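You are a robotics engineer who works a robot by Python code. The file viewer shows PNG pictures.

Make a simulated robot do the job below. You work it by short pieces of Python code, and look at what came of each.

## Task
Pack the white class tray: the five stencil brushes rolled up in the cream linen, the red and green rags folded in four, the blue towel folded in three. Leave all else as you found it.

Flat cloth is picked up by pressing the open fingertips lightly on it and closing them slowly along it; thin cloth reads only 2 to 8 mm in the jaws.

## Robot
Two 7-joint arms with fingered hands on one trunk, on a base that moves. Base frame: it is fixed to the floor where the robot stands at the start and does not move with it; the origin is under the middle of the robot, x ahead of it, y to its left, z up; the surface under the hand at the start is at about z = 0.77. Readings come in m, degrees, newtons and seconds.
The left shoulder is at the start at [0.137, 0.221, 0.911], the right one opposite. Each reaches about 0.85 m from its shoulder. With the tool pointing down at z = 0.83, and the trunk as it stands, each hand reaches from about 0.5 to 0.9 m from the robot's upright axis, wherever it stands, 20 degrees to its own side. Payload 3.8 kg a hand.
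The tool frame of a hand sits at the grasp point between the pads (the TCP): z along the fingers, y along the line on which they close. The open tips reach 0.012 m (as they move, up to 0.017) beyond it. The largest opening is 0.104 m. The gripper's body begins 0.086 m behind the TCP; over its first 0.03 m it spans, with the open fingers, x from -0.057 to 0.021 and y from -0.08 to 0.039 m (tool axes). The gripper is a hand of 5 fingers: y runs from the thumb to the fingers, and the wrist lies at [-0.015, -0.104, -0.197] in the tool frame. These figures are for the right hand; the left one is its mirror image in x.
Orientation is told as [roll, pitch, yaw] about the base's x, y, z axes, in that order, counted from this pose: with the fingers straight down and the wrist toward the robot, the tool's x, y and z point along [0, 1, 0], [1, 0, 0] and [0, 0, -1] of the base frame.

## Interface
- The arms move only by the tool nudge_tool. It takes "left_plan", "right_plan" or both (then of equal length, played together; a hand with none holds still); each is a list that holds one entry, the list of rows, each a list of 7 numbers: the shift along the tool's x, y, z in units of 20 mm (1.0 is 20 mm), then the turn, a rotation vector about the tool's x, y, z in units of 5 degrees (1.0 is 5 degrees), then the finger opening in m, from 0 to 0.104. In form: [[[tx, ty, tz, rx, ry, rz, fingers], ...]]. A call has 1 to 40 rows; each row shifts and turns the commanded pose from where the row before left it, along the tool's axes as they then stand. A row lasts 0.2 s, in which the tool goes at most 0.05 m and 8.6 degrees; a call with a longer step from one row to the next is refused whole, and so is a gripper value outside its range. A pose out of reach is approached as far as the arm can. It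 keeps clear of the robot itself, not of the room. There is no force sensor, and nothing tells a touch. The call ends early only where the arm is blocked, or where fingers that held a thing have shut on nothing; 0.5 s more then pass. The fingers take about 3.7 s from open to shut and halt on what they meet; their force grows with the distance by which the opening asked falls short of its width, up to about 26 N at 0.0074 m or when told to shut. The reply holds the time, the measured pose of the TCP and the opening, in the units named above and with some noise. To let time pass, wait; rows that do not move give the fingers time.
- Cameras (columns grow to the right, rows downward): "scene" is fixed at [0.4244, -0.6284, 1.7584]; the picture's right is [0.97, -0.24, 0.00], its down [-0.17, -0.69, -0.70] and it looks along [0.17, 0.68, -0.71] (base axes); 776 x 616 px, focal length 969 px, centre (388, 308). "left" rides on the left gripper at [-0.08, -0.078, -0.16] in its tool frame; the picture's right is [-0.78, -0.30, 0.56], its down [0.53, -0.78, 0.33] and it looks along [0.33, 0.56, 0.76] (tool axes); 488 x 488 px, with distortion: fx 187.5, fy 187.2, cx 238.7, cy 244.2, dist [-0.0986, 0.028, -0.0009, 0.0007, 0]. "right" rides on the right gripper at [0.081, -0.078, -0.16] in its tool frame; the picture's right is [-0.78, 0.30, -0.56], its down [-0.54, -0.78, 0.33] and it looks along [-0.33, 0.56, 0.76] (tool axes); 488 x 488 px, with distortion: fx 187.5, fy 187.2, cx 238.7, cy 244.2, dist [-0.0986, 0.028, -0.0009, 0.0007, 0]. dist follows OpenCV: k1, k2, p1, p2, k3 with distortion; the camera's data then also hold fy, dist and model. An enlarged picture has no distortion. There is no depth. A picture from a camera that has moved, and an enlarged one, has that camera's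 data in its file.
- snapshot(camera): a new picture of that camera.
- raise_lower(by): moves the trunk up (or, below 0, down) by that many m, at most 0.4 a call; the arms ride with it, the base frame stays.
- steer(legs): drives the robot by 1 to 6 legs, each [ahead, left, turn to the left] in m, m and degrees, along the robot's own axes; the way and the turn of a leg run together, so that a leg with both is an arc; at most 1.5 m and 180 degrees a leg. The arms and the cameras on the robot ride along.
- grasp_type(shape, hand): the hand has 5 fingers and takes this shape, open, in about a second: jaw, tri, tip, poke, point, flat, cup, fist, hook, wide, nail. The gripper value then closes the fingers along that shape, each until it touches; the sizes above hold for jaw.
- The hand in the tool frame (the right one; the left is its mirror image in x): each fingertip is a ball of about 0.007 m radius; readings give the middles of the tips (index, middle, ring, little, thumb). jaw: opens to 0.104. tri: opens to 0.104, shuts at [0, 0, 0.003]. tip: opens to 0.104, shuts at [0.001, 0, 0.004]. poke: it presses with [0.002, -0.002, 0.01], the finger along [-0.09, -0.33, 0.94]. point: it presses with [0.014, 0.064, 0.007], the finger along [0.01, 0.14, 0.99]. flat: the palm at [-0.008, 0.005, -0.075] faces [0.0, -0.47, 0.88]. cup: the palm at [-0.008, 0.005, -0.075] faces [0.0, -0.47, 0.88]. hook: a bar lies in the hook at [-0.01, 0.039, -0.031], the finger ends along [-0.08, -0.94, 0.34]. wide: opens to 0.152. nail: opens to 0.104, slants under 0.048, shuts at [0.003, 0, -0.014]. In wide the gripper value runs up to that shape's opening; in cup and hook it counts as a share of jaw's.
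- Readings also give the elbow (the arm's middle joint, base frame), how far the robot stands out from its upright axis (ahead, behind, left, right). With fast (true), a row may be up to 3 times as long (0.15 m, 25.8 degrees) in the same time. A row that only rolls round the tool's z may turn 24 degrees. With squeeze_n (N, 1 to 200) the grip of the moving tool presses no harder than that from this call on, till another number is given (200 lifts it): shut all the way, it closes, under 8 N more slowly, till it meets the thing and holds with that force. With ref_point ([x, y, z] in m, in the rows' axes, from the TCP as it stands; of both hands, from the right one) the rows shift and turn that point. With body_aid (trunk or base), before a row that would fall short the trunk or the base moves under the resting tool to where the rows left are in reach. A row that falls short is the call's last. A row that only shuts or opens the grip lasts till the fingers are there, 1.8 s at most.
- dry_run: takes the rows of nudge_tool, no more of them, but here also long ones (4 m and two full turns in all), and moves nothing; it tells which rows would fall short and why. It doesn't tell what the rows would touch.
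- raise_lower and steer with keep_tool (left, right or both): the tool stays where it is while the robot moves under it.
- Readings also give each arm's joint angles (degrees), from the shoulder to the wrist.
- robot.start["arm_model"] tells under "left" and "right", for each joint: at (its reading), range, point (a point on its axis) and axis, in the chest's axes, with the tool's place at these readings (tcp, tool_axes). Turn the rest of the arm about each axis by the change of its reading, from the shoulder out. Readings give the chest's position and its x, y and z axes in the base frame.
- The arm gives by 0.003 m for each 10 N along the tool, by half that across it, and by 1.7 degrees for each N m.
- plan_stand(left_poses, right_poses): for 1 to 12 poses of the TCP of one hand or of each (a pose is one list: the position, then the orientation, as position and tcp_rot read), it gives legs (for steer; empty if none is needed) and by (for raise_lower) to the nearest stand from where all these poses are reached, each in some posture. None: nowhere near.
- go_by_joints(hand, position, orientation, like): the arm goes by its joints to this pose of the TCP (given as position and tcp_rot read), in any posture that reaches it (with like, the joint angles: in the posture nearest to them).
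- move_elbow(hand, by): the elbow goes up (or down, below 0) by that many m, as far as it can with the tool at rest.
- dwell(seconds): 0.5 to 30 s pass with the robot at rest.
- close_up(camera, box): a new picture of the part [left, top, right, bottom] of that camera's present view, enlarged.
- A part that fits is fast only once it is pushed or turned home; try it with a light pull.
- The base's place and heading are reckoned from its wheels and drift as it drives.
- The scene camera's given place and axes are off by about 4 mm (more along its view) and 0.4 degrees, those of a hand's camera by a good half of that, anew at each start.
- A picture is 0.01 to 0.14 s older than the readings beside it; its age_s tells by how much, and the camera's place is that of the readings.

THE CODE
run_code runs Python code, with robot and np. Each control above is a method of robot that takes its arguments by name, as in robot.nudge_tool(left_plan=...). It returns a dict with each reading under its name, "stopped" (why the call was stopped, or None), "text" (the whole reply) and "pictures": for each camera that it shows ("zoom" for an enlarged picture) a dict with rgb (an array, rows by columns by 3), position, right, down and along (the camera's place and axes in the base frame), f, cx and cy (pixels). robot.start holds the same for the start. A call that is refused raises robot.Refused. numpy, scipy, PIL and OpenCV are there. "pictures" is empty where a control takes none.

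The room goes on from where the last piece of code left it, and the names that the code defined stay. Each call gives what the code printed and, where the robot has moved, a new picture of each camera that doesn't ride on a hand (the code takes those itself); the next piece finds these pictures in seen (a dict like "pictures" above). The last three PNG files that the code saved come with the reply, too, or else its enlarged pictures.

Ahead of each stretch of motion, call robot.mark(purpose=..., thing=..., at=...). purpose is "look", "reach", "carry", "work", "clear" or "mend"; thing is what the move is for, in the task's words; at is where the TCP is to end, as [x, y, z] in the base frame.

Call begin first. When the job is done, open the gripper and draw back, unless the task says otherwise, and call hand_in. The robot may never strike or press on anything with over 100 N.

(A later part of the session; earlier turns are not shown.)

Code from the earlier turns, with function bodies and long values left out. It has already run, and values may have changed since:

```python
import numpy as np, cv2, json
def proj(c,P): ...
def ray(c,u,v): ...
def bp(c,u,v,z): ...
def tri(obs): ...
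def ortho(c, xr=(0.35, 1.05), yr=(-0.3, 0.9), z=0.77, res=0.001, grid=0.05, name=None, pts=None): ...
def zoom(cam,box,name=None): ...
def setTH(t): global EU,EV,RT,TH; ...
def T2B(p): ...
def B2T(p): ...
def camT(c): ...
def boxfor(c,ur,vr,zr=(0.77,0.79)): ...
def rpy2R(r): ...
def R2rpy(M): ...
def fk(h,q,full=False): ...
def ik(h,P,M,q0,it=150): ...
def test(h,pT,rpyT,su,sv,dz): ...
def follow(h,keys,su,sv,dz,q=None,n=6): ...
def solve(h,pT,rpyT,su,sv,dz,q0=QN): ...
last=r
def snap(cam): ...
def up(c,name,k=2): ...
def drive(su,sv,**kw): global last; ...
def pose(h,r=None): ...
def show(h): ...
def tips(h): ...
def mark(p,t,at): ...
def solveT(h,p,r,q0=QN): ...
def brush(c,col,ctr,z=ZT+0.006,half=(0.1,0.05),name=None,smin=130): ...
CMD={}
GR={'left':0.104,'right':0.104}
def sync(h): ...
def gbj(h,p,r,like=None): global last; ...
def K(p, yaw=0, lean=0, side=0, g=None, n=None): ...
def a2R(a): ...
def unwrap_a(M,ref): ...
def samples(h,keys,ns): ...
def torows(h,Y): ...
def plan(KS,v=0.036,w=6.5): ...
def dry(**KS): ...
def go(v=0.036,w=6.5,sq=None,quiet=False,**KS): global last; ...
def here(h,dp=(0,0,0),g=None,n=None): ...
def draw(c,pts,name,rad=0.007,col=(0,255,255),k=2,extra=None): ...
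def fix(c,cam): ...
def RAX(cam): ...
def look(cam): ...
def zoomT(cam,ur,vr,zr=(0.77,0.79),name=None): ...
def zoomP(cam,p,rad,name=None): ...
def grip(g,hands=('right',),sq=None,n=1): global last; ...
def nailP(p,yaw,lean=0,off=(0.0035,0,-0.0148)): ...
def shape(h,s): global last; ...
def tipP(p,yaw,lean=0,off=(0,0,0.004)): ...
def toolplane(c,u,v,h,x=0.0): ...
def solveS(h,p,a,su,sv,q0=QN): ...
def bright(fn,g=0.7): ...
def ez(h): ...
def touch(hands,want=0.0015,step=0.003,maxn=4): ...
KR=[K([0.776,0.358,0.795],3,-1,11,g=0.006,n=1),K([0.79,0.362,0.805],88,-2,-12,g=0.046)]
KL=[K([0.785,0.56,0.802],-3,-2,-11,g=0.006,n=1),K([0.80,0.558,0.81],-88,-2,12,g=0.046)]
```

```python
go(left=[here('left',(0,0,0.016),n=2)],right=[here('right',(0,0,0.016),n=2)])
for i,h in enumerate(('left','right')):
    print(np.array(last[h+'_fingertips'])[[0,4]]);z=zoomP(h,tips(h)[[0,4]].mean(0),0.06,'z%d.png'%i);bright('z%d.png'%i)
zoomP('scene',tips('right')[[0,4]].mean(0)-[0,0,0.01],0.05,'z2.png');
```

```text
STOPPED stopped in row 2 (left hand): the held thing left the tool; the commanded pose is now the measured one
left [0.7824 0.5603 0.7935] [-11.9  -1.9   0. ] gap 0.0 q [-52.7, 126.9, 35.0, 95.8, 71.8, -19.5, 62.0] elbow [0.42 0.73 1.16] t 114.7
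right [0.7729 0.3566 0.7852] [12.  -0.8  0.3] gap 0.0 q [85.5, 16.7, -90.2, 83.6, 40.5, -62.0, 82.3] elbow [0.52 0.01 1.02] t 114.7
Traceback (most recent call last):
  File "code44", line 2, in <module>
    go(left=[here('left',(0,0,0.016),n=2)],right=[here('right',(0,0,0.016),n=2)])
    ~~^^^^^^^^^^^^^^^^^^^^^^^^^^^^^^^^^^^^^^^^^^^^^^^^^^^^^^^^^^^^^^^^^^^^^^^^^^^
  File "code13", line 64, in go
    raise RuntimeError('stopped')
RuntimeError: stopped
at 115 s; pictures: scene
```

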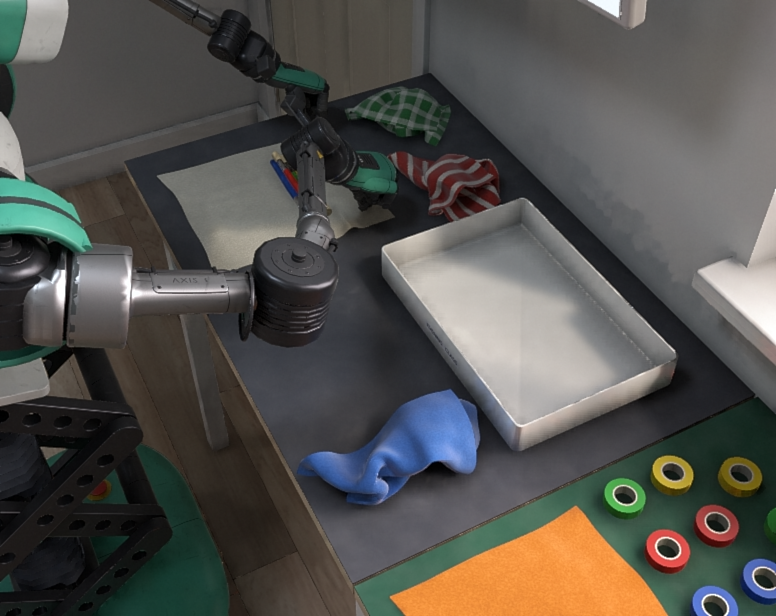

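```python
GR['left']=GR['right']=0.0
mark('mend','far corners of the cream linen',[0.79,0.362,0.78])
KR=[K([0.778,0.358,0.80],8,-1,10,g=0.006,n=2),K([0.79,0.362,0.805],88,0,-10,g=0.048)]
KL=[K([0.787,0.56,0.806],-8,-2,-10,g=0.006,n=2),K([0.80,0.558,0.81],-88,0,10,g=0.048)]
go(left=KL,right=KR)
ortho(look('left'),(0.66,0.86),(0.42,0.65),z=0.7755,res=0.0003,grid=0.01,name='o1.png',pts=tips('left')[[0,4]]);bright('o1.png')
ortho(look('right'),(0.66,0.86),(0.29,0.52),z=0.769,res=0.0003,grid=0.01,name='o2.png',pts=tips('right')[[0,4]]);bright('o2.png')
for h in('left','right'):print(np.array(last[h+'_fingertips'])[[0,4]])
```

```text
left [0.8004 0.5577 0.8103] [ 10.1  -0.3 -87.9] gap 0.0473 q [-67.4, 137.6, 49.9, 60.4, 157.2, -56.7, -102.1] elbow [0.47 0.69 1.12] t 118.7
   err mm [ 0.4 -0.3  0.3] rows 15
right [0.7898 0.362  0.8049] [-10.2   0.1  88.2] gap 0.0459 q [85.8, 11.1, -80.4, 59.0, 94.4, -54.7, -51.6] elbow [0.52 0.04 1.02] t 118.7
   err mm [-0.2  0.  -0.1] rows 15
[[ 0.0005  0.0315  0.0043]
 [ 0.0005 -0.0323  0.0029]]
[[-0.001   0.0309  0.004 ]
 [ 0.     -0.0318  0.0028]]
at 119 s; pictures: scene, o1.png, o2.png
```

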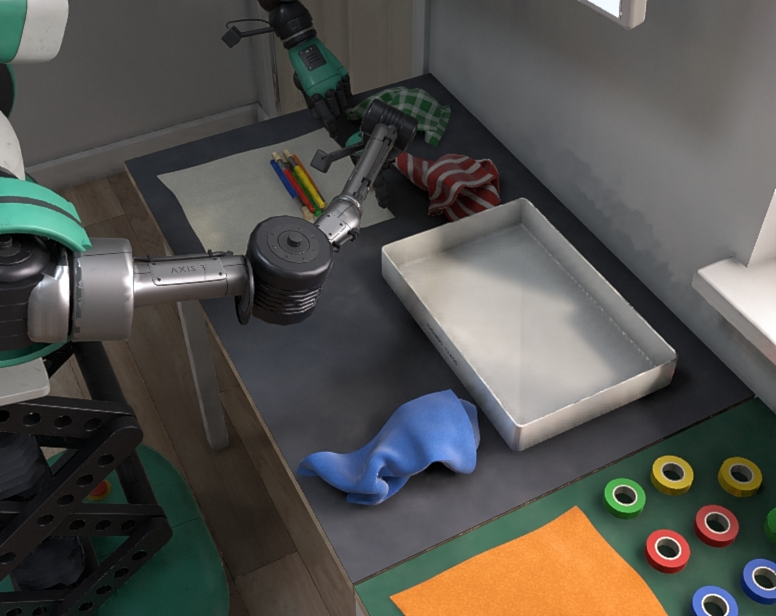

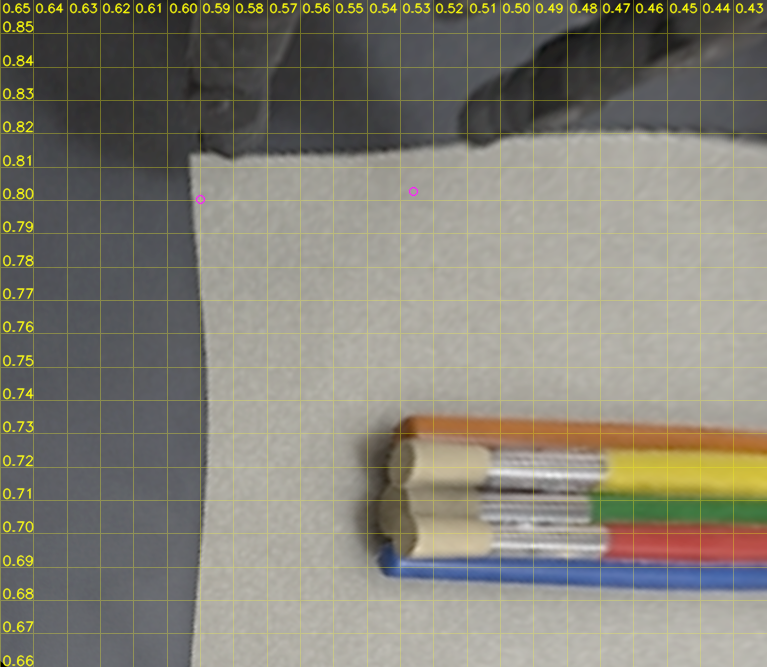

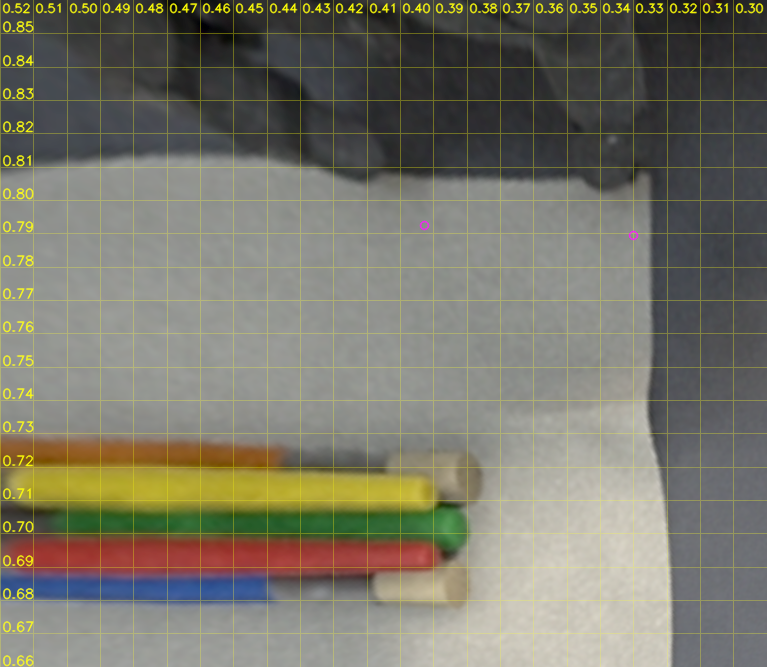

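```python
dry(left=[K([0.801,0.552,0.785],-88,0,10),K([0.801,0.53,0.785],-88,0,10),K([0.76,0.535,0.84],-85,0,10),K([0.68,0.545,0.80],-80,0,10)],right=[K([0.794,0.366,0.778],88,0,-10),K([0.794,0.388,0.778],88,0,-10),K([0.755,0.385,0.835],85,0,-10),K([0.675,0.375,0.795],80,0,-10)])
go(left=[K([0.801,0.552,0.792],-88,0,10,n=2),K([0.801,0.552,0.783],-88,0,10,n=2)],right=[K([0.794,0.366,0.787],88,0,-10,n=2),K([0.794,0.366,0.777],88,0,-10,n=2)])
touch(('left','right'),want=0.003)
for i,h in enumerate(('left','right')):
    z=zoomP(h,tips(h)[[0,4]].mean(0),0.055,'z%d.png'%i);bright('z%d.png'%i)
```

```text
7 rows: left hand would fall short: row 1 (row 1: joint 1, 5 at its end (1 is at the shoulder); short by 0.008 m and 0.0 degrees; another posture of the arm reaches the last pose; with body_aid the robot looks for a place from which the rows are in reach)
left fingertips at the last pose, as now bent (base frame): [[0.548, 0.659, 0.796], [0.535, 0.691, 0.848], [0.546, 0.699, 0.86], [0.555, 0.705, 0.868], [0.523, 0.717, 0.797]]
right fingertips at the last pose, as now bent (base frame): [[0.569, 0.552, 0.791], [0.57, 0.517, 0.842], [0.585, 0.515, 0.853], [0.595, 0.515, 0.862], [0.572, 0.489, 0.792]]
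left [0.8    0.5522 0.7926] [ 10.3   0.2 -87.9] gap 0.0473 q [-67.4, 139.9, 45.6, 60.0, 161.8, -54.2, -104.9] elbow [0.48 0.68 1.12] t 119.7
   err mm [-1.   0.2  9.6] rows 4
right [0.7942 0.3668 0.7814] [-10.1  -0.1  88. ] gap 0.0462 q [84.7, 8.7, -82.1, 54.4, 96.2, -52.4, -54.8] elbow [0.52 0.05 1.02] t 119.7
   err mm [0.2 0.8 4.4] rows 4
left touch z [0.7996 0.5511 0.8193] e 10.0
right touch z [0.7939 0.3661 0.7845] e 3.6
at 122 s; pictures: scene, z0.png, z1.png
```

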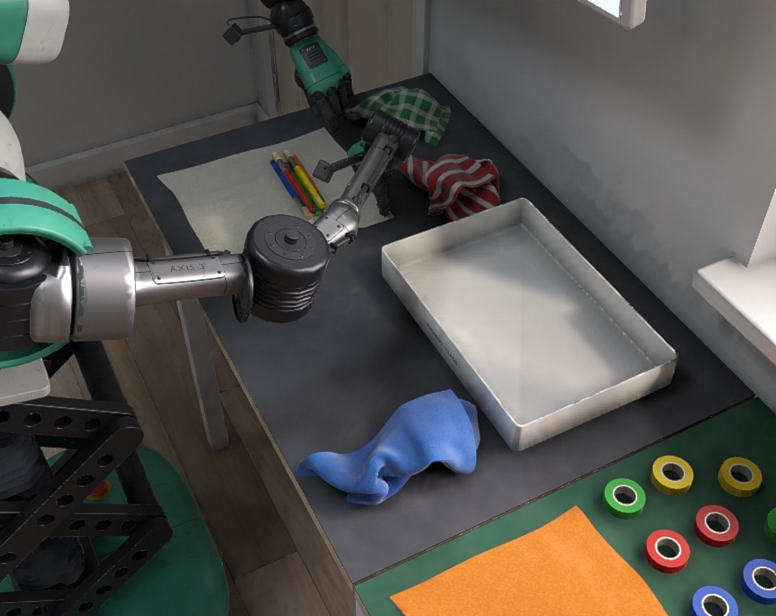

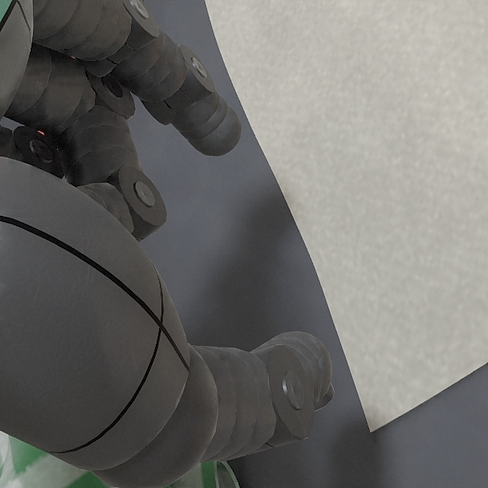

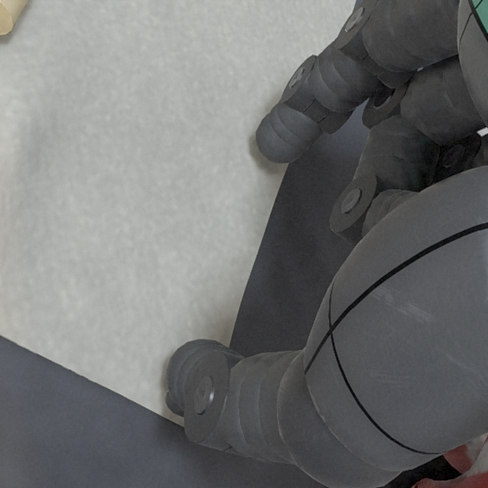

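```python
print(last['text'][:600])
show('left');show('right')
cp=B2T(last['chest position']);ca=RT.T@np.array(last['chest axes']).T
def jpath(h,q0,q1):
    for s in np.linspace(0,1,9):
        p,m,pts,ax=fk(h,np.array(q0)*(1-s)+np.array(q1)*s,True);print(' ',(cp+ca@p).round(2),'wrist',(cp+ca@pts[5]).round(2),'elbow',(cp+ca@pts[3]).round(2))
q1=solveT('left',[0.80,0.552,0.86],[10,0,-88]);print(q1)
q0=solveT('left',[0.78,0.57,0.87],[10,0,-80],last['left_joint angles']);print(q0)
jpath('left',q0[0],q1[0])
```

```text
time_s: 122.2
left_position: [0.6508, 0.7208, 0.8193]
left_tcp_rot: [10.3, 0.3, -74.6]
left_finger_gap: 0.0473
left_shape: tip
left_fingertips: [[0.0005, 0.0315, 0.0043], [0.0084, -0.0045, -0.0464], [0.0252, -0.007, -0.0562], [0.0369, -0.009, -0.0625], [0.0005, -0.0323, 0.0029]]
left_joint angles: [-64.5, 138.0, 47.7, 62.6, 157.7, -55.8, -101.0]
left_elbow: [0.2981, 0.7771, 1.1329]
right_position: [0.6879, 0.5395, 0.7845]
right_tcp_rot: [-10.1, -0.1, 101.4]
right_finger_gap: 0.0462
right_shape: tip
right_fingertips: [[-0.001, 0.0309, 0.004], [-0.0088, -0.0035, -0.0467], [-0.0256, -0.0073, -0.0
left [0.7996 0.5511 0.8193] [ 10.3   0.3 -87.9] gap 0.0473 q [-64.5, 138.0, 47.7, 62.6, 157.7, -55.8, -101.0] elbow [0.47 0.69 1.13] t 122.2
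right [0.7939 0.3661 0.7845] [-10.1  -0.1  88. ] gap 0.0462 q [85.2, 9.1, -82.0, 55.1, 96.1, -52.8, -54.2] elbow [0.52 0.05 1.02] t 122.2
(array([ 77.,  44., -53.,  63., 100., -81., -80.]), 0, 34, array([0.45, 0.69, 1.02]))
(array([-59., 127.,  55.,  75., 143., -55., -84.]), 0, 7, array([0.43, 0.73, 1.14]))
  [0.78 0.57 0.87] wrist [0.74 0.67 1.07] elbow [0.43 0.73 1.15]
  [0.76 0.71 0.92] wrist [0.7  0.78 1.12] elbow [0.37 0.76 1.17]
  [0.72 0.82 0.93] wrist [0.63 0.87 1.14] elbow [0.32 0.78 1.16]
  [0.67 0.88 0.91] wrist [0.58 0.93 1.11] elbow [0.28 0.8  1.12]
  [0.65 0.88 0.86] wrist [0.56 0.94 1.05] elbow [0.27 0.8  1.07]
  [0.66 0.83 0.81] wrist [0.59 0.92 1.  ] elbow [0.29 0.79 1.03]
  [0.71 0.74 0.79] wrist [0.65 0.86 0.97] elbow [0.33 0.77 0.99]
  [0.76 0.64 0.81] wrist [0.72 0.77 0.99] elbow [0.39 0.73 0.99]
  [0.8  0.55 0.86] wrist [0.78 0.66 1.05] elbow [0.45 0.69 1.02]
at 122 s; pictures: none, as the robot has not moved
```

```python
q1=solveT('left',[0.80,0.552,0.85],[10,0,-88])[0]
for pm,am in (([0.62,0.62,0.87],[10,0,-80]),([0.60,0.60,0.88],[10,0,-70])):
    q=np.array(last['left_joint angles'],float)
    for s in np.linspace(0,1,8)[1:]:
        r_=solveT('left',np.array([0.80,0.551,0.82])*(1-s)+s*np.array(pm),np.array([10,0,-88])*(1-s)+s*np.array(am),q);q=r_[0]
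    print(r_);jpath('left',q,q1)
sync('left')
dry(left=[K([0.78,0.56,0.86],-86,0,10),K([0.61,0.61,0.88],-75,0,10),K([0.80,0.552,0.82],-88,0,10),K([0.80,0.552,0.783],-88,0,10)])
```

```text
(array([  7.,  77.,   7., 110., 108., -72., -68.]), 0, 34, array([0.26, 0.79, 1.03]))
  [0.62 0.62 0.87] wrist [0.58 0.72 1.06] elbow [0.26 0.79 1.03]
  [0.64 0.63 0.86] wrist [0.6  0.74 1.05] elbow [0.27 0.79 1.01]
  [0.66 0.63 0.85] wrist [0.62 0.75 1.03] elbow [0.29 0.78 1.  ]
  [0.68 0.63 0.84] wrist [0.64 0.75 1.02] elbow [0.31 0.77 0.98]
  [0.71 0.61 0.83] wrist [0.67 0.74 1.01] elbow [0.34 0.76 0.98]
  [0.73 0.6  0.83] wrist [0.69 0.72 1.01] elbow [0.37 0.74 0.98]
  [0.75 0.58 0.83] wrist [0.72 0.7  1.02] elbow [0.4  0.73 0.98]
  [0.78 0.57 0.84] wrist [0.75 0.68 1.03] elbow [0.43 0.71 1.  ]
  [0.8  0.55 0.85] wrist [0.78 0.66 1.05] elbow [0.45 0.69 1.02]
(array([ -6.,  71.,  24., 121.,  98., -72., -52.]), 0, 23, array([0.24, 0.79, 1.01]))
  [0.6  0.6  0.88] wrist [0.55 0.69 1.08] elbow [0.24 0.79 1.01]
  [0.63 0.61 0.87] wrist [0.57 0.71 1.06] elbow [0.25 0.78 0.99]
  [0.65 0.62 0.86] wrist [0.59 0.73 1.04] elbow [0.27 0.77 0.97]
  [0.67 0.61 0.84] wrist [0.62 0.73 1.03] elbow [0.3  0.76 0.96]
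  [0.7  0.6  0.84] wrist [0.65 0.72 1.02] elbow [0.33 0.75 0.96]
  [0.72 0.58 0.83] wrist [0.69 0.71 1.01] elbow [0.36 0.74 0.96]
  [0.75 0.57 0.83] wrist [0.72 0.69 1.01] elbow [0.39 0.72 0.97]
  [0.78 0.56 0.84] wrist [0.75 0.67 1.03] elbow [0.42 0.71 0.99]
  [0.8  0.55 0.85] wrist [0.78 0.66 1.05] elbow [0.45 0.69 1.02]
16 rows: every row is in reach
left fingertips at the last pose, as now bent (base frame): [[0.659, 0.693, 0.779], [0.65, 0.727, 0.831], [0.663, 0.733, 0.842], [0.673, 0.738, 0.85], [0.642, 0.753, 0.78]]
at 122 s; pictures: scene
```

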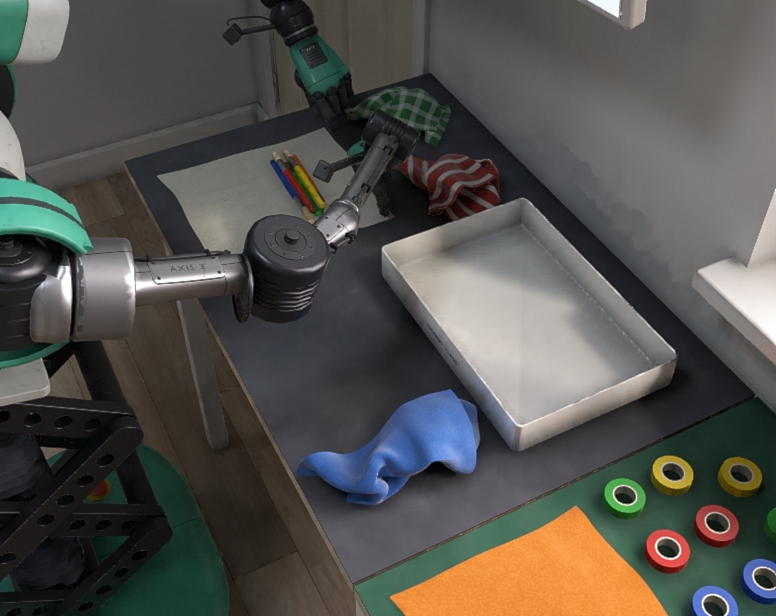

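```python
sync('left');sync('right')
_go=go
def go(v=0.036,w=6.5,sq=None,quiet=False,check=True,**KS):
    if check:
        YS,RS=plan(KS,v,w)
        if len(next(iter(RS.values())))<=40:
            t=robot.dry_run(**{h+'_plan':[RS[h]] for h in RS})['text']
            if 'every row is in reach' not in t: print(t[:700]);raise RuntimeError('not in reach, nothing moved')
    _go(v=v,w=w,sq=sq,quiet=quiet,**KS)
    if not last['text'].startswith('time_s'): print('TEXT',last['text'][:300])
mark('mend','far left corner of the cream linen',[0.80,0.552,0.84])
go(left=[K([0.78,0.56,0.86],-86,0,10),K([0.61,0.61,0.88],-78,0,10)])
q1=solveT('left',[0.80,0.552,0.84],[10,0,-88])[0];jpath('left',last['left_joint angles'],q1)
```

```text
left [0.61   0.6112 0.8804] [  9.8   0.1 -77.8] gap 0.0473 q [-20.9, 84.1, 32.0, 114.4, 113.4, -65.1, -66.0] elbow [0.25 0.8  1.07] t 124.6
   err mm [0.  1.2 0.4] rows 7
  [0.61 0.61 0.88] wrist [0.57 0.71 1.08] elbow [0.25 0.8  1.07]
  [0.63 0.65 0.87] wrist [0.57 0.75 1.06] elbow [0.25 0.8  1.04]
  [0.64 0.66 0.85] wrist [0.58 0.77 1.04] elbow [0.26 0.79 1.02]
  [0.66 0.66 0.84] wrist [0.6  0.78 1.02] elbow [0.28 0.78 0.99]
  [0.69 0.65 0.82] wrist [0.63 0.78 1.  ] elbow [0.3  0.77 0.98]
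  [0.71 0.63 0.81] wrist [0.67 0.76 0.99] elbow [0.34 0.75 0.97]
  [0.74 0.6  0.81] wrist [0.7  0.73 0.99] elbow [0.38 0.74 0.97]
  [0.77 0.57 0.82] wrist [0.74 0.69 1.01] elbow [0.41 0.72 0.99]
  [0.8  0.55 0.84] wrist [0.78 0.66 1.04] elbow [0.45 0.69 1.01]
at 125 s; pictures: scene
```

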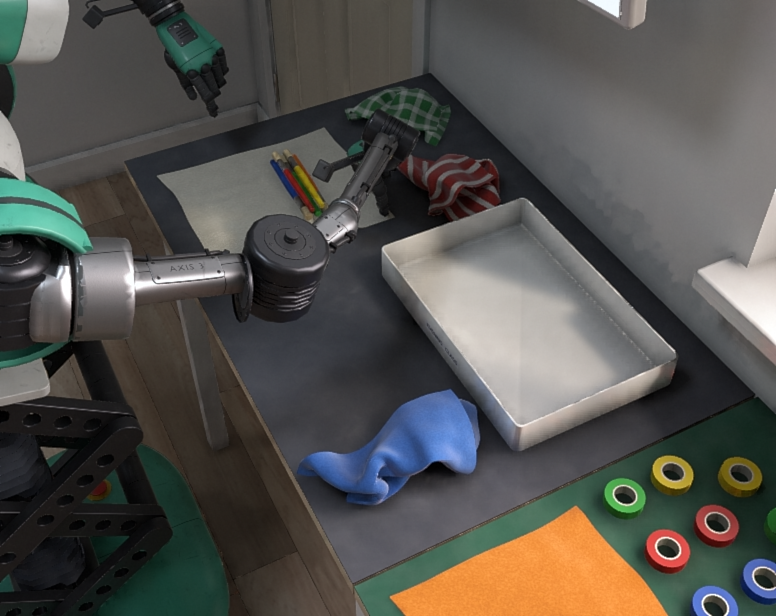

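```python
gbj('left',[0.80,0.552,0.85],[10,0,-88])
go(left=[K([0.80,0.552,0.805],-88,0,10,n=3)])
ortho(look('left'),(0.72,0.86),(0.48,0.63),z=0.773,res=0.0002,grid=0.01,name='o1.png',pts=tips('left')[[0,4]]);bright('o1.png')
```

```text
gbj None
left [0.7996 0.5524 0.8501] [  9.8  -0.2 -88.1] gap 0.0473 q [74.3, 43.1, -49.2, 63.1, 97.1, -82.1, -80.5] elbow [0.45 0.69 1.01] t 128.2
left [0.7989 0.5525 0.8052] [ 10.    0.2 -88.1] gap 0.0473 q [70.3, 41.9, -49.3, 61.2, 96.0, -78.5, -83.9] elbow [0.45 0.69 0.99] t 129.4
   err mm [-1.1  0.5  0.2] rows 3
at 129 s; pictures: scene, o1.png
```

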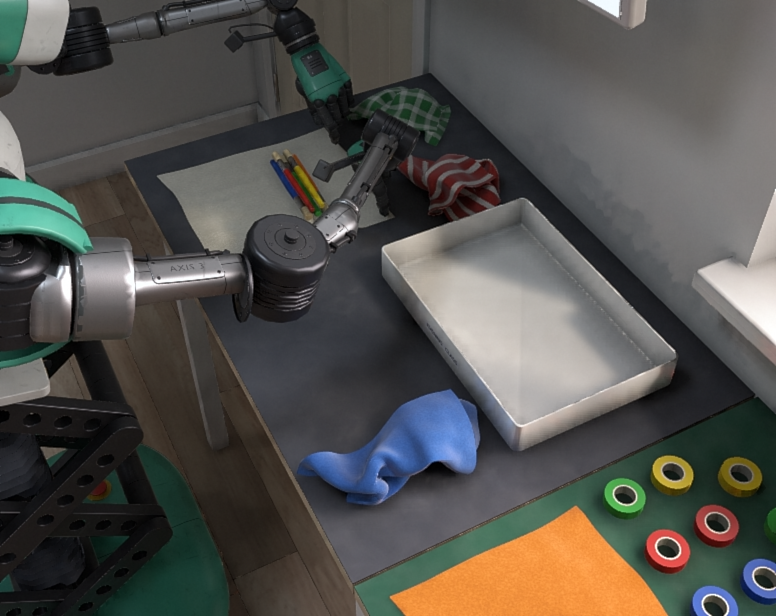

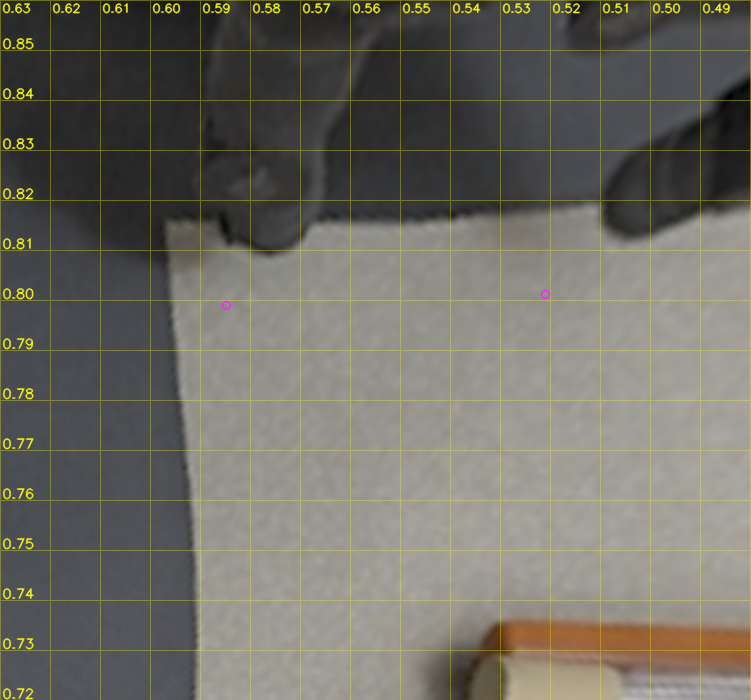

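```python
mark('work','far corners of the cream linen',[0.794,0.388,0.778])
go(left=[K([0.804,0.554,0.783],-88,0,10,n=3)],right=[K([0.794,0.366,0.778],88,0,-10,n=3)])
touch(('left','right'),want=0.003)
go(sq=12,left=[here('left',(0,-0.0105,0),g=0.027,n=6)],right=[here('right',(0,0.0105,0),g=0.027,n=6)])
for i,h in enumerate(('left','right')):
    print(np.array(last[h+'_fingertips'])[[0,4]]);z=zoomP(h,tips(h)[[0,4]].mean(0),0.06,'z%d.png'%i);bright('z%d.png'%i)
zoomP('scene',[0.79,0.46,0.78],0.12,'z2.png');
```

```text
left [0.8024 0.5537 0.7862] [ 10.1  -0.1 -88.2] gap 0.0473 q [69.5, 40.0, -49.2, 57.3, 95.6, -77.5, -87.0] elbow [0.45 0.68 0.99] t 130.5
   err mm [-1.6 -0.3  3.2] rows 3
right [0.794  0.3669 0.781 ] [-10.3  -0.1  88. ] gap 0.0466 q [84.7, 8.7, -82.0, 54.4, 95.9, -52.4, -54.7] elbow [0.52 0.05 1.02] t 130.5
   err mm [-0.   0.9  3. ] rows 3
left touch z [0.8024 0.5537 0.7862] e 3.2
right touch z [0.794  0.3669 0.781 ] e 3.0
left [0.8029 0.5436 0.7867] [ 10.1   0.1 -88. ] gap 0.0255 q [69.4, 39.6, -49.4, 58.6, 94.9, -76.9, -85.3] elbow [0.45 0.68 0.99] t 132.2
   err mm [-1.1  0.1  3.7] rows 6
right [0.7931 0.3774 0.7787] [-10.2   0.   88. ] gap 0.0228 q [84.6, 6.7, -82.0, 52.6, 95.6, -52.3, -54.6] elbow [0.52 0.06 1.01] t 132.2
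   err mm [-0.9  0.9  0.7] rows 6
[[-0.0008  0.0197  0.0038]
 [ 0.0007 -0.023   0.0028]]
[[ 0.0021  0.0077  0.001 ]
 [ 0.0013 -0.0072 -0.0013]]
at 133 s; pictures: scene, z0.png, z1.png, z2.png
```

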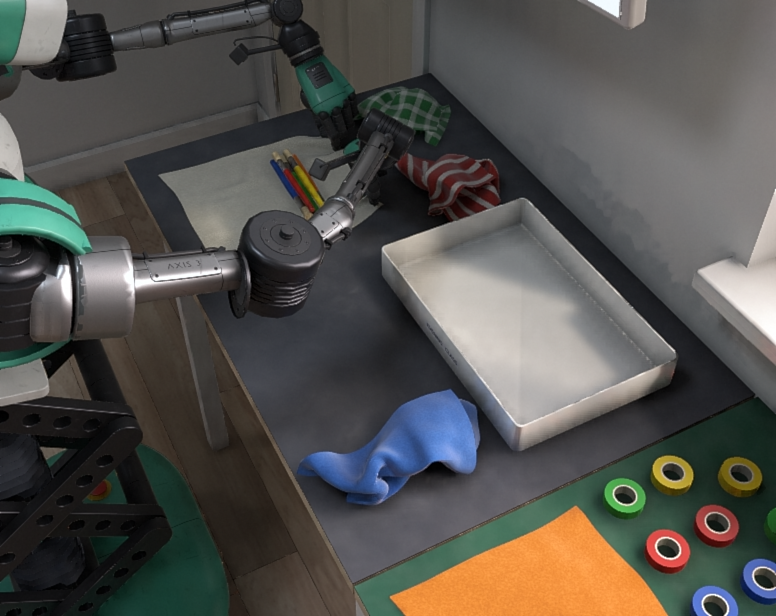

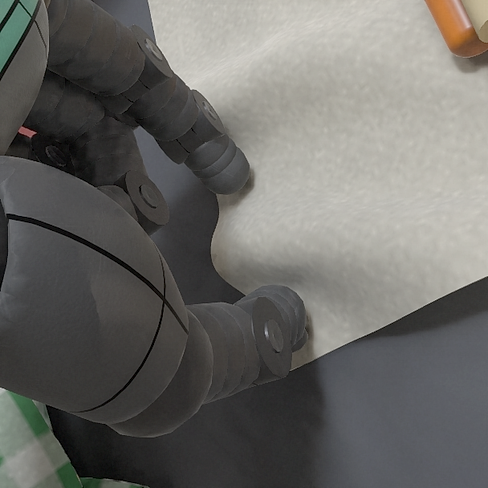

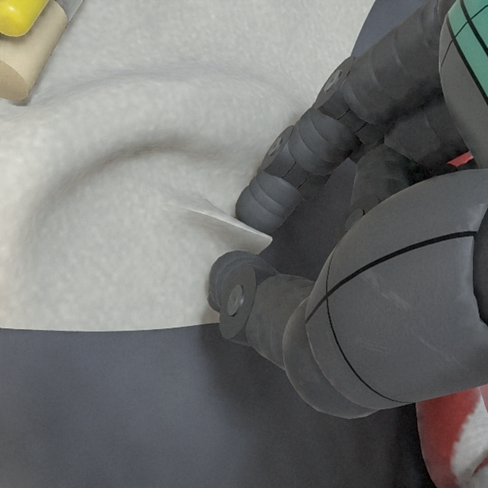

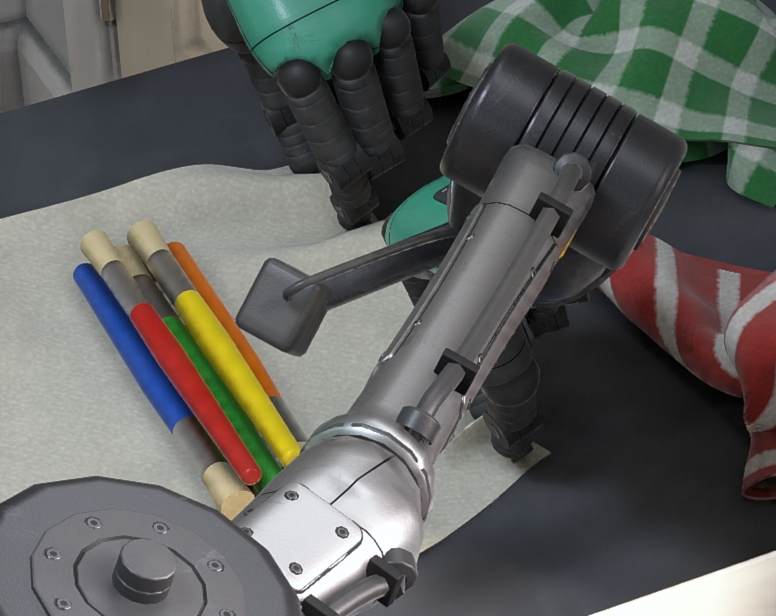

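```python
go(sq=12,left=[here('left',(0,-0.008,0),g=0.0,n=7)],right=[here('right',(0,0.005,0),g=0.0,n=7)])
for i,h in enumerate(('left','right')):
    print(np.array(last[h+'_fingertips'])[[0,4]]);z=zoomP(h,tips(h)[[0,4]].mean(0),0.06,'z%d.png'%i);bright('z%d.png'%i)
zoomP('scene',[0.79,0.46,0.78],0.12,'z2.png');
```

```text
left [0.8035 0.5362 0.7858] [ 10.    0.2 -88.1] gap 0.0088 q [69.3, 39.0, -49.6, 59.1, 94.4, -76.5, -84.4] elbow [0.45 0.67 0.99] t 135.5
   err mm [-0.5  0.7  2.8] rows 7
right [0.794  0.3821 0.7799] [-10.1   0.3  88.1] gap 0.0112 q [84.9, 5.6, -81.9, 51.3, 95.5, -52.6, -54.6] elbow [0.52 0.07 1.02] t 135.5
   err mm [-0.   0.6  1.9] rows 7
[[-0.002   0.0061  0.0019]
 [ 0.0001 -0.0076  0.0016]]
[[ 0.0021  0.0059  0.0021]
 [-0.0007 -0.0073  0.0015]]
at 136 s; pictures: scene, z0.png, z1.png, z2.png
```

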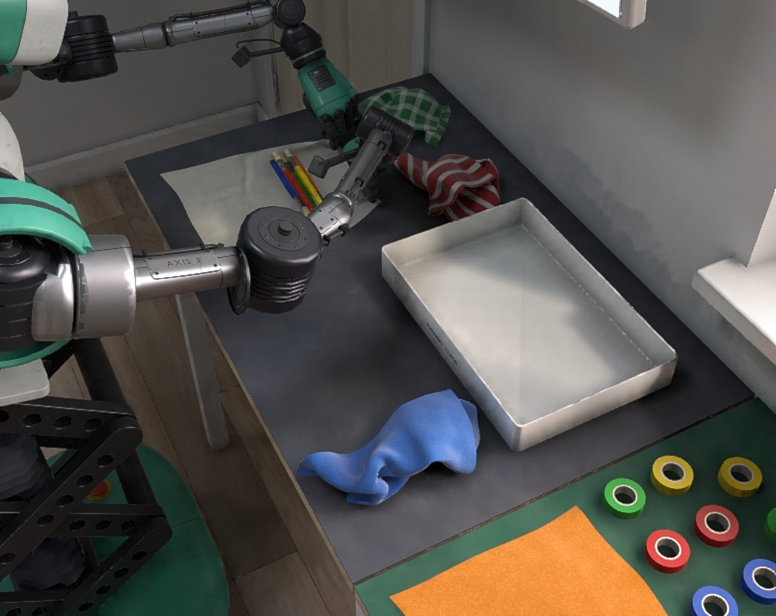

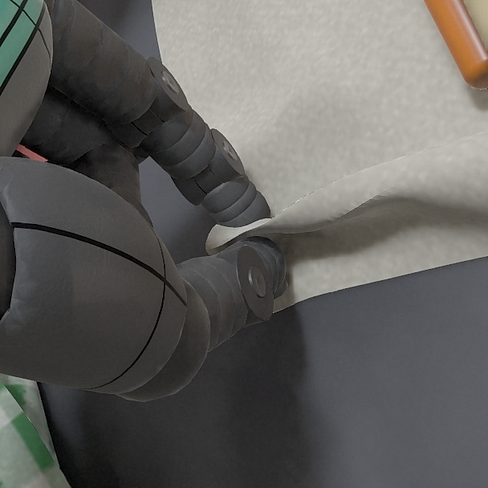

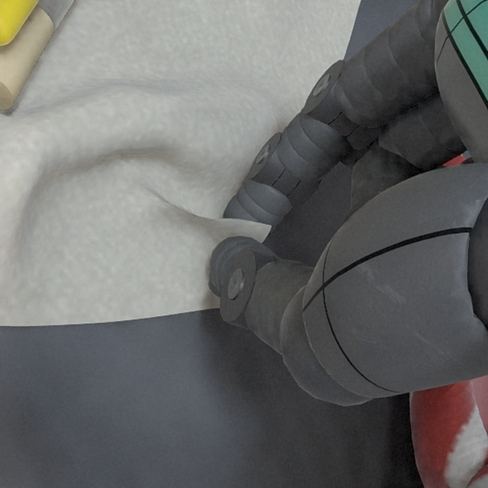

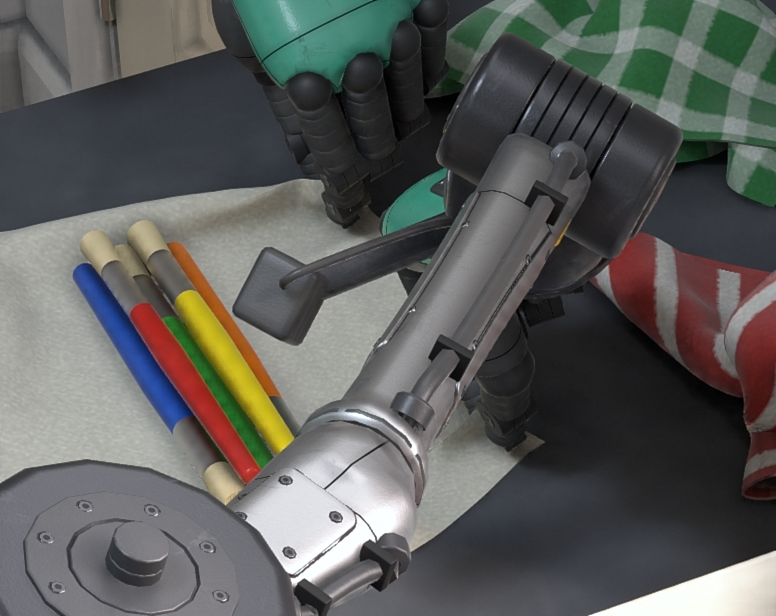

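```python
mark('work','cream linen over the brushes',[0.69,0.38,0.81])
KR=[K([0.790,0.381,0.795],88,0,-13,n=3),K([0.762,0.381,0.822],88,0,-22,n=4),K([0.728,0.381,0.831],88,0,-30,n=4)]
KL=[K([0.799,0.536,0.800],-88,0,13,n=3),K([0.770,0.536,0.828],-88,0,22,n=4),K([0.734,0.536,0.837],-88,0,30,n=4)]
go(left=KL,right=KR)
for i,h in enumerate(('left','right')):
    print(np.array(last[h+'_fingertips'])[[0,4]]);z=zoomP(h,[0.72,0.46+(0.05 if h=='left' else -0.05),0.80],0.11,'z%d.png'%i);bright('z%d.png'%i)
zoomP('scene',[0.73,0.46,0.79],0.12,'z2.png');
```

```text
left [0.7346 0.5355 0.8372] [ 29.8   0.  -87.9] gap 0.0075 q [50.9, 66.0, -42.7, 102.8, 95.6, -52.8, -77.3] elbow [0.34 0.77 1.01] t 139.2
   err mm [ 0.6 -0.5  0.2] rows 11
right [0.7283 0.3817 0.8314] [-29.6   0.2  88.1] gap 0.0044 q [90.9, 23.1, -92.0, 95.1, 60.5, -42.0, -16.2] elbow [ 0.51 -0.02  1.05] t 139.2
   err mm [0.3 0.7 0.4] rows 11
[[-0.0015  0.0073  0.0034]
 [ 0.0001 -0.0076  0.0016]]
[[ 0.0026  0.0066  0.0033]
 [ 0.0004 -0.0071  0.0018]]
at 139 s; pictures: scene, z0.png, z1.png, z2.png
```

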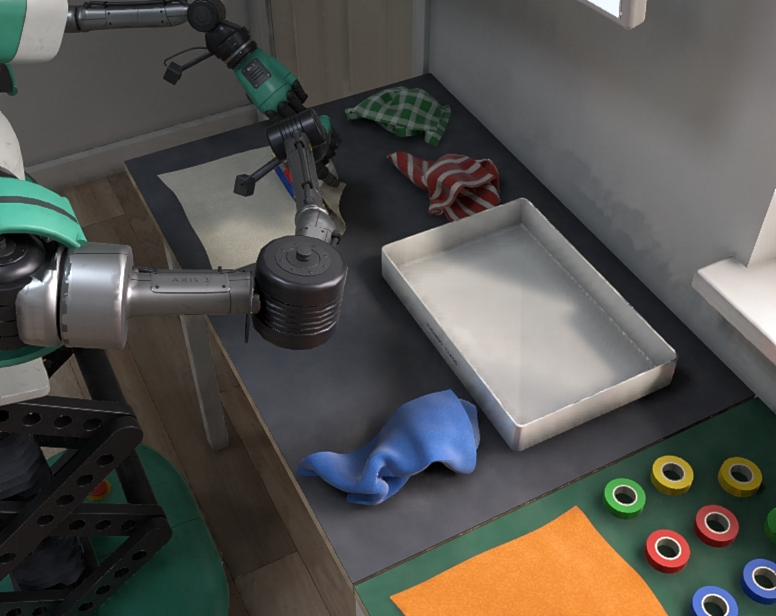

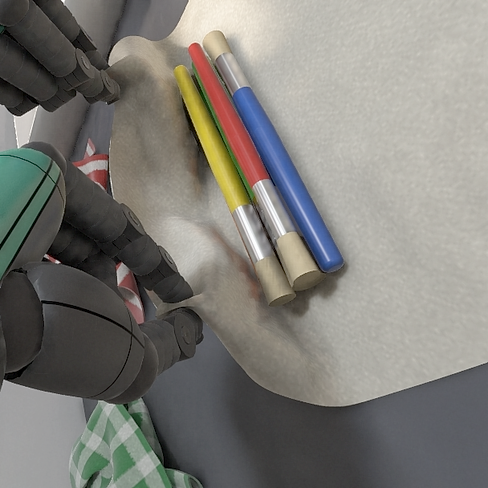

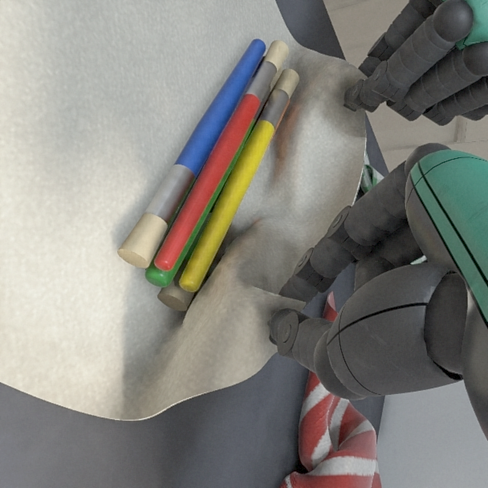

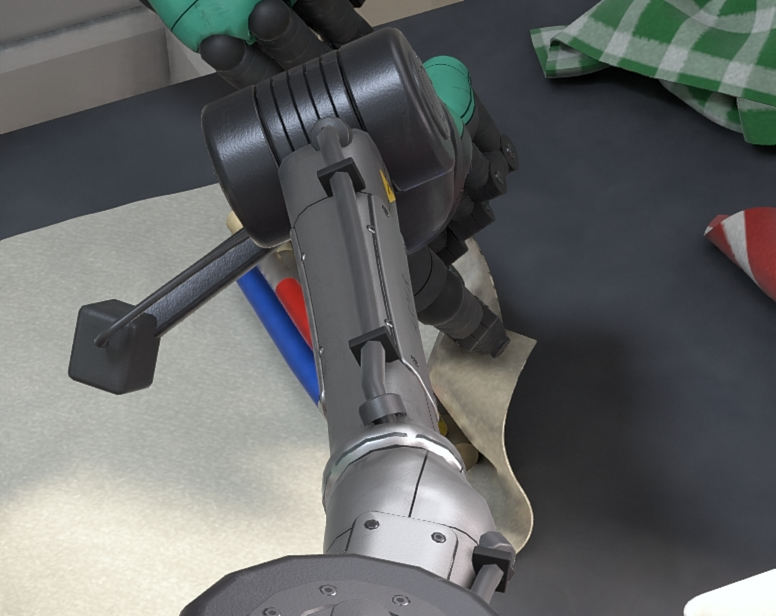

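```python
KR=[K([0.700,0.381,0.824],88,0,-37,n=4),K([0.678,0.381,0.806],88,0,-42,n=4)]
KL=[K([0.706,0.536,0.830],-88,0,37,n=4),K([0.683,0.536,0.812],-88,0,42,n=4)]
go(left=KL,right=KR)
for i,h in enumerate(('left','right')):
    print(np.array(last[h+'_fingertips'])[[0,4]]);z=zoomP(h,[0.69,0.46+(0.05 if h=='left' else -0.05),0.79],0.09,'z%d.png'%i);bright('z%d.png'%i)
zoomP('scene',[0.70,0.42,0.79],0.10,'z2.png');
```

```text
left [0.6836 0.5356 0.8119] [ 41.9  -0.1 -88.2] gap 0.0075 q [34.7, 82.3, -42.5, 118.9, 96.6, -25.6, -83.4] elbow [0.28 0.79 1.05] t 141.4
   err mm [ 0.6 -0.4 -0.1] rows 8
right [0.6777 0.3818 0.8062] [-41.9   0.1  88.1] gap 0.0044 q [82.7, 27.0, -94.1, 110.5, 26.3, -46.9, 2.2] elbow [ 0.5  -0.04  1.01] t 141.4
   err mm [-0.3  0.8  0.2] rows 8
[[-0.0015  0.0073  0.0034]
 [ 0.0001 -0.0076  0.0016]]
[[ 0.0026  0.0066  0.0033]
 [ 0.0004 -0.0071  0.0018]]
at 145 s; pictures: scene, z0.png, z1.png, z2.png
```

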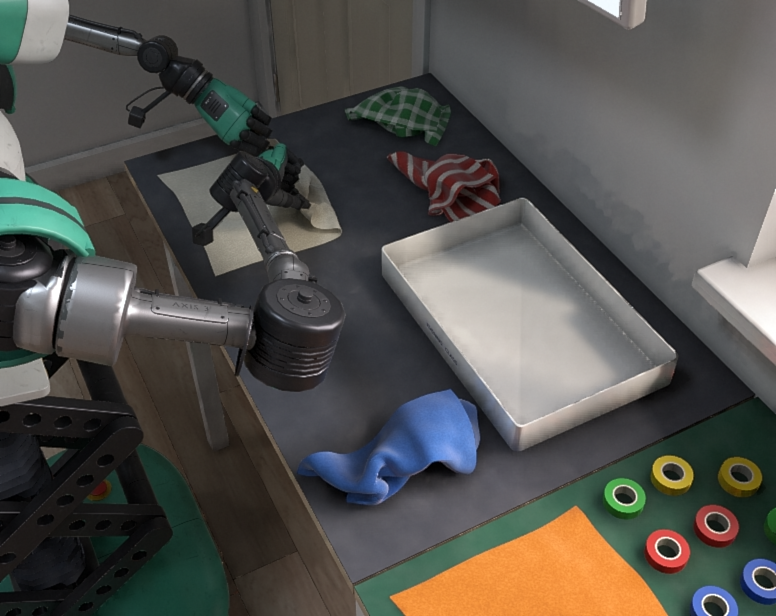

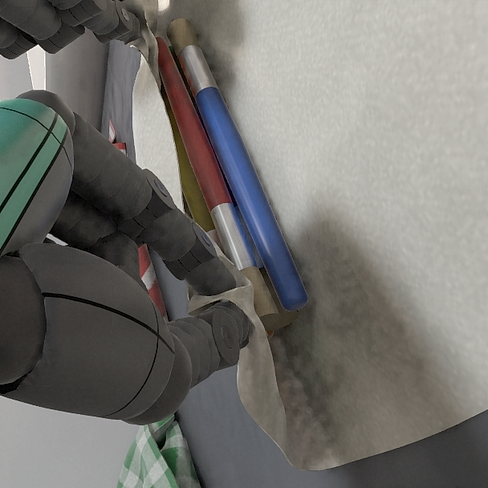

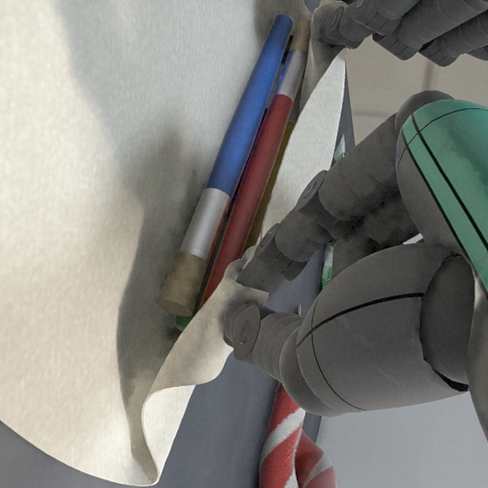

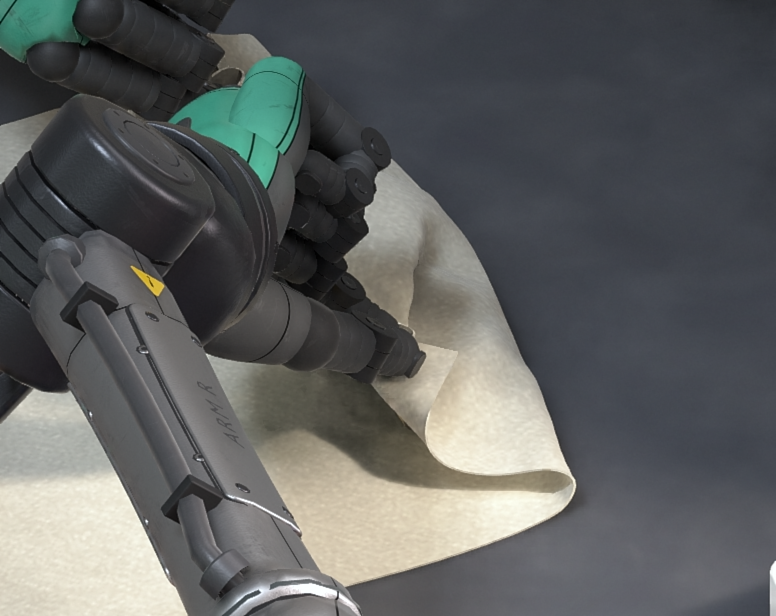

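```python
KR=[K([0.667,0.381,0.799],88,0,-44,n=3),K([0.660,0.377,0.798],88,0,-44,g=0.02,n=4),K([0.63,0.368,0.812],86,0,-38,g=0.04,n=4)]
KL=[K([0.672,0.536,0.805],-88,0,44,n=3),K([0.665,0.540,0.804],-88,0,44,g=0.02,n=4),K([0.635,0.55,0.818],-86,0,38,g=0.04,n=4)]
go(left=KL,right=KR)
for i,h in enumerate(('left','right')):
    z=zoomP(h,[0.68,0.46+(0.03 if h=='left' else -0.03),0.78],0.12,'z%d.png'%i);bright('z%d.png'%i)
zoomP('scene',[0.70,0.44,0.79],0.11,'z2.png');
```

```text
left [0.6351 0.5496 0.8175] [ 38.    0.2 -86. ] gap 0.0384 q [31.2, 95.2, -43.6, 126.9, 104.4, -19.5, -83.1] elbow [0.26 0.8  1.11] t 149.2
   err mm [ 0.1 -0.4 -0.5] rows 11
right [0.63   0.3685 0.8124] [-38.1   0.   85.9] gap 0.0364 q [81.8, 30.1, -93.6, 120.0, 26.1, -54.1, 7.3] elbow [ 0.49 -0.06  1.01] t 149.2
   err mm [0.  0.5 0.4] rows 11
at 150 s; pictures: scene, z0.png, z1.png, z2.png
```

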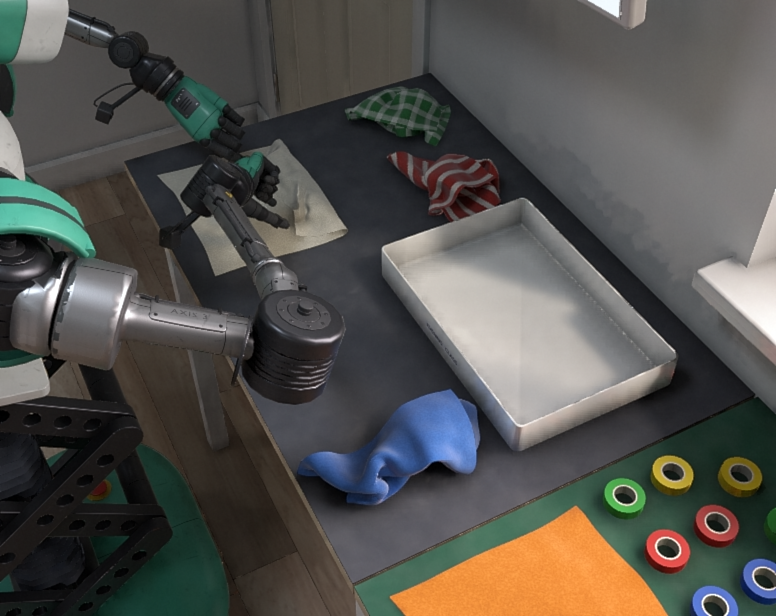

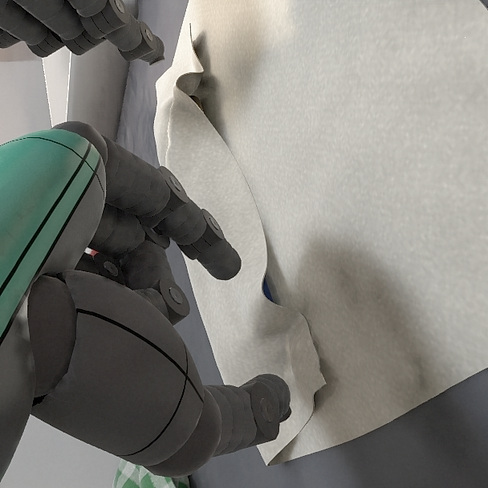

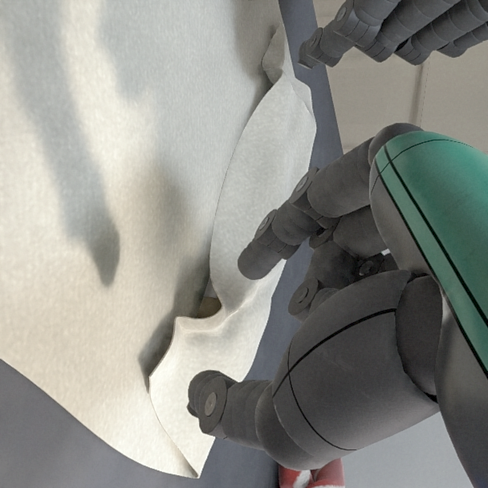

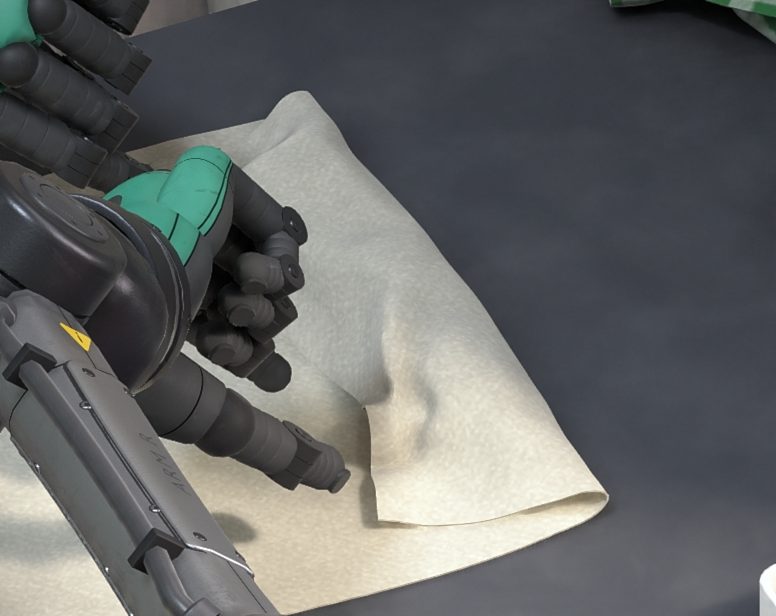

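```python
KR=[K([0.56,0.372,0.822],87,0,-22,g=0.046),K([0.525,0.375,0.805],88,0,-10,g=0.048,n=3)]
KL=[K([0.565,0.56,0.828],-87,0,22,g=0.046),K([0.528,0.565,0.81],-88,0,10,g=0.048,n=3)]
dry(right=KR+[K([0.522,0.39,0.778],88,0,-10),K([0.66,0.39,0.90],88,0,5),K([0.80,0.39,0.79],88,0,10)],left=KL+[K([0.525,0.55,0.783],-88,0,10),K([0.66,0.55,0.90],-88,0,-5),K([0.805,0.55,0.795],-88,0,-10)])
mark('reach','near corners of the cream linen',[0.522,0.375,0.78])
go(left=KL,right=KR)
ortho(look('left'),(0.47,0.78),(0.42,0.65),z=0.775,res=0.00035,grid=0.01,name='o1.png',pts=tips('left')[[0,4]]);bright('o1.png')
ortho(look('right'),(0.47,0.78),(0.29,0.52),z=0.770,res=0.00035,grid=0.01,name='o2.png',pts=tips('right')[[0,4]]);bright('o2.png')
zoomP('scene',[0.69,0.45,0.79],0.12,'z2.png');
```

```text
18 rows: left hand would fall short: row 18 (row 18: the arm is stretched; short by 0.017 m and 0.0 degrees; the last pose is in reach with the trunk moved by -0.15 m; with body_aid the robot looks for a place from which the rows are in reach)
right hand would fall short: row 17, 18 (row 17: the arm is stretched; short by 0.01 m and 0.0 degrees; the last pose is in reach with the trunk moved by -0.1 m; with body_aid the robot looks for a place from which the rows are in reach)
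left fingertips at the last pose, as now bent (base frame): [[0.663, 0.695, 0.791], [0.672, 0.729, 0.839], [0.688, 0.737, 0.845], [0.699, 0.741, 0.849], [0.649, 0.748, 0.792]]
right fingertips at the last pose, as now bent (base frame): [[0.682, 0.591, 0.786], [0.705, 0.564, 0.834], [0.723, 0.565, 0.839], [0.736, 0.565, 0.844], [0.693, 0.538, 0.787]]
left [0.5279 0.565  0.8098] [  9.9   0.1 -88.1] gap 0.0473 q [33.6, 104.4, -45.7, 128.8, 126.1, -41.7, -85.1] elbow [0.24 0.8  1.15] t 152.0
   err mm [-0.1 -0.  -0.2] rows 6
right [0.5248 0.3761 0.8055] [-9.8  0.2 88.1] gap 0.0462 q [82.0, 30.4, -90.2, 123.5, 57.3, -55.0, 5.6] elbow [ 0.49 -0.06  1.01] t 152.0
   err mm [-0.2  1.1  0.5] rows 6
at 152 s; pictures: scene, o1.png, o2.png, z2.png
```

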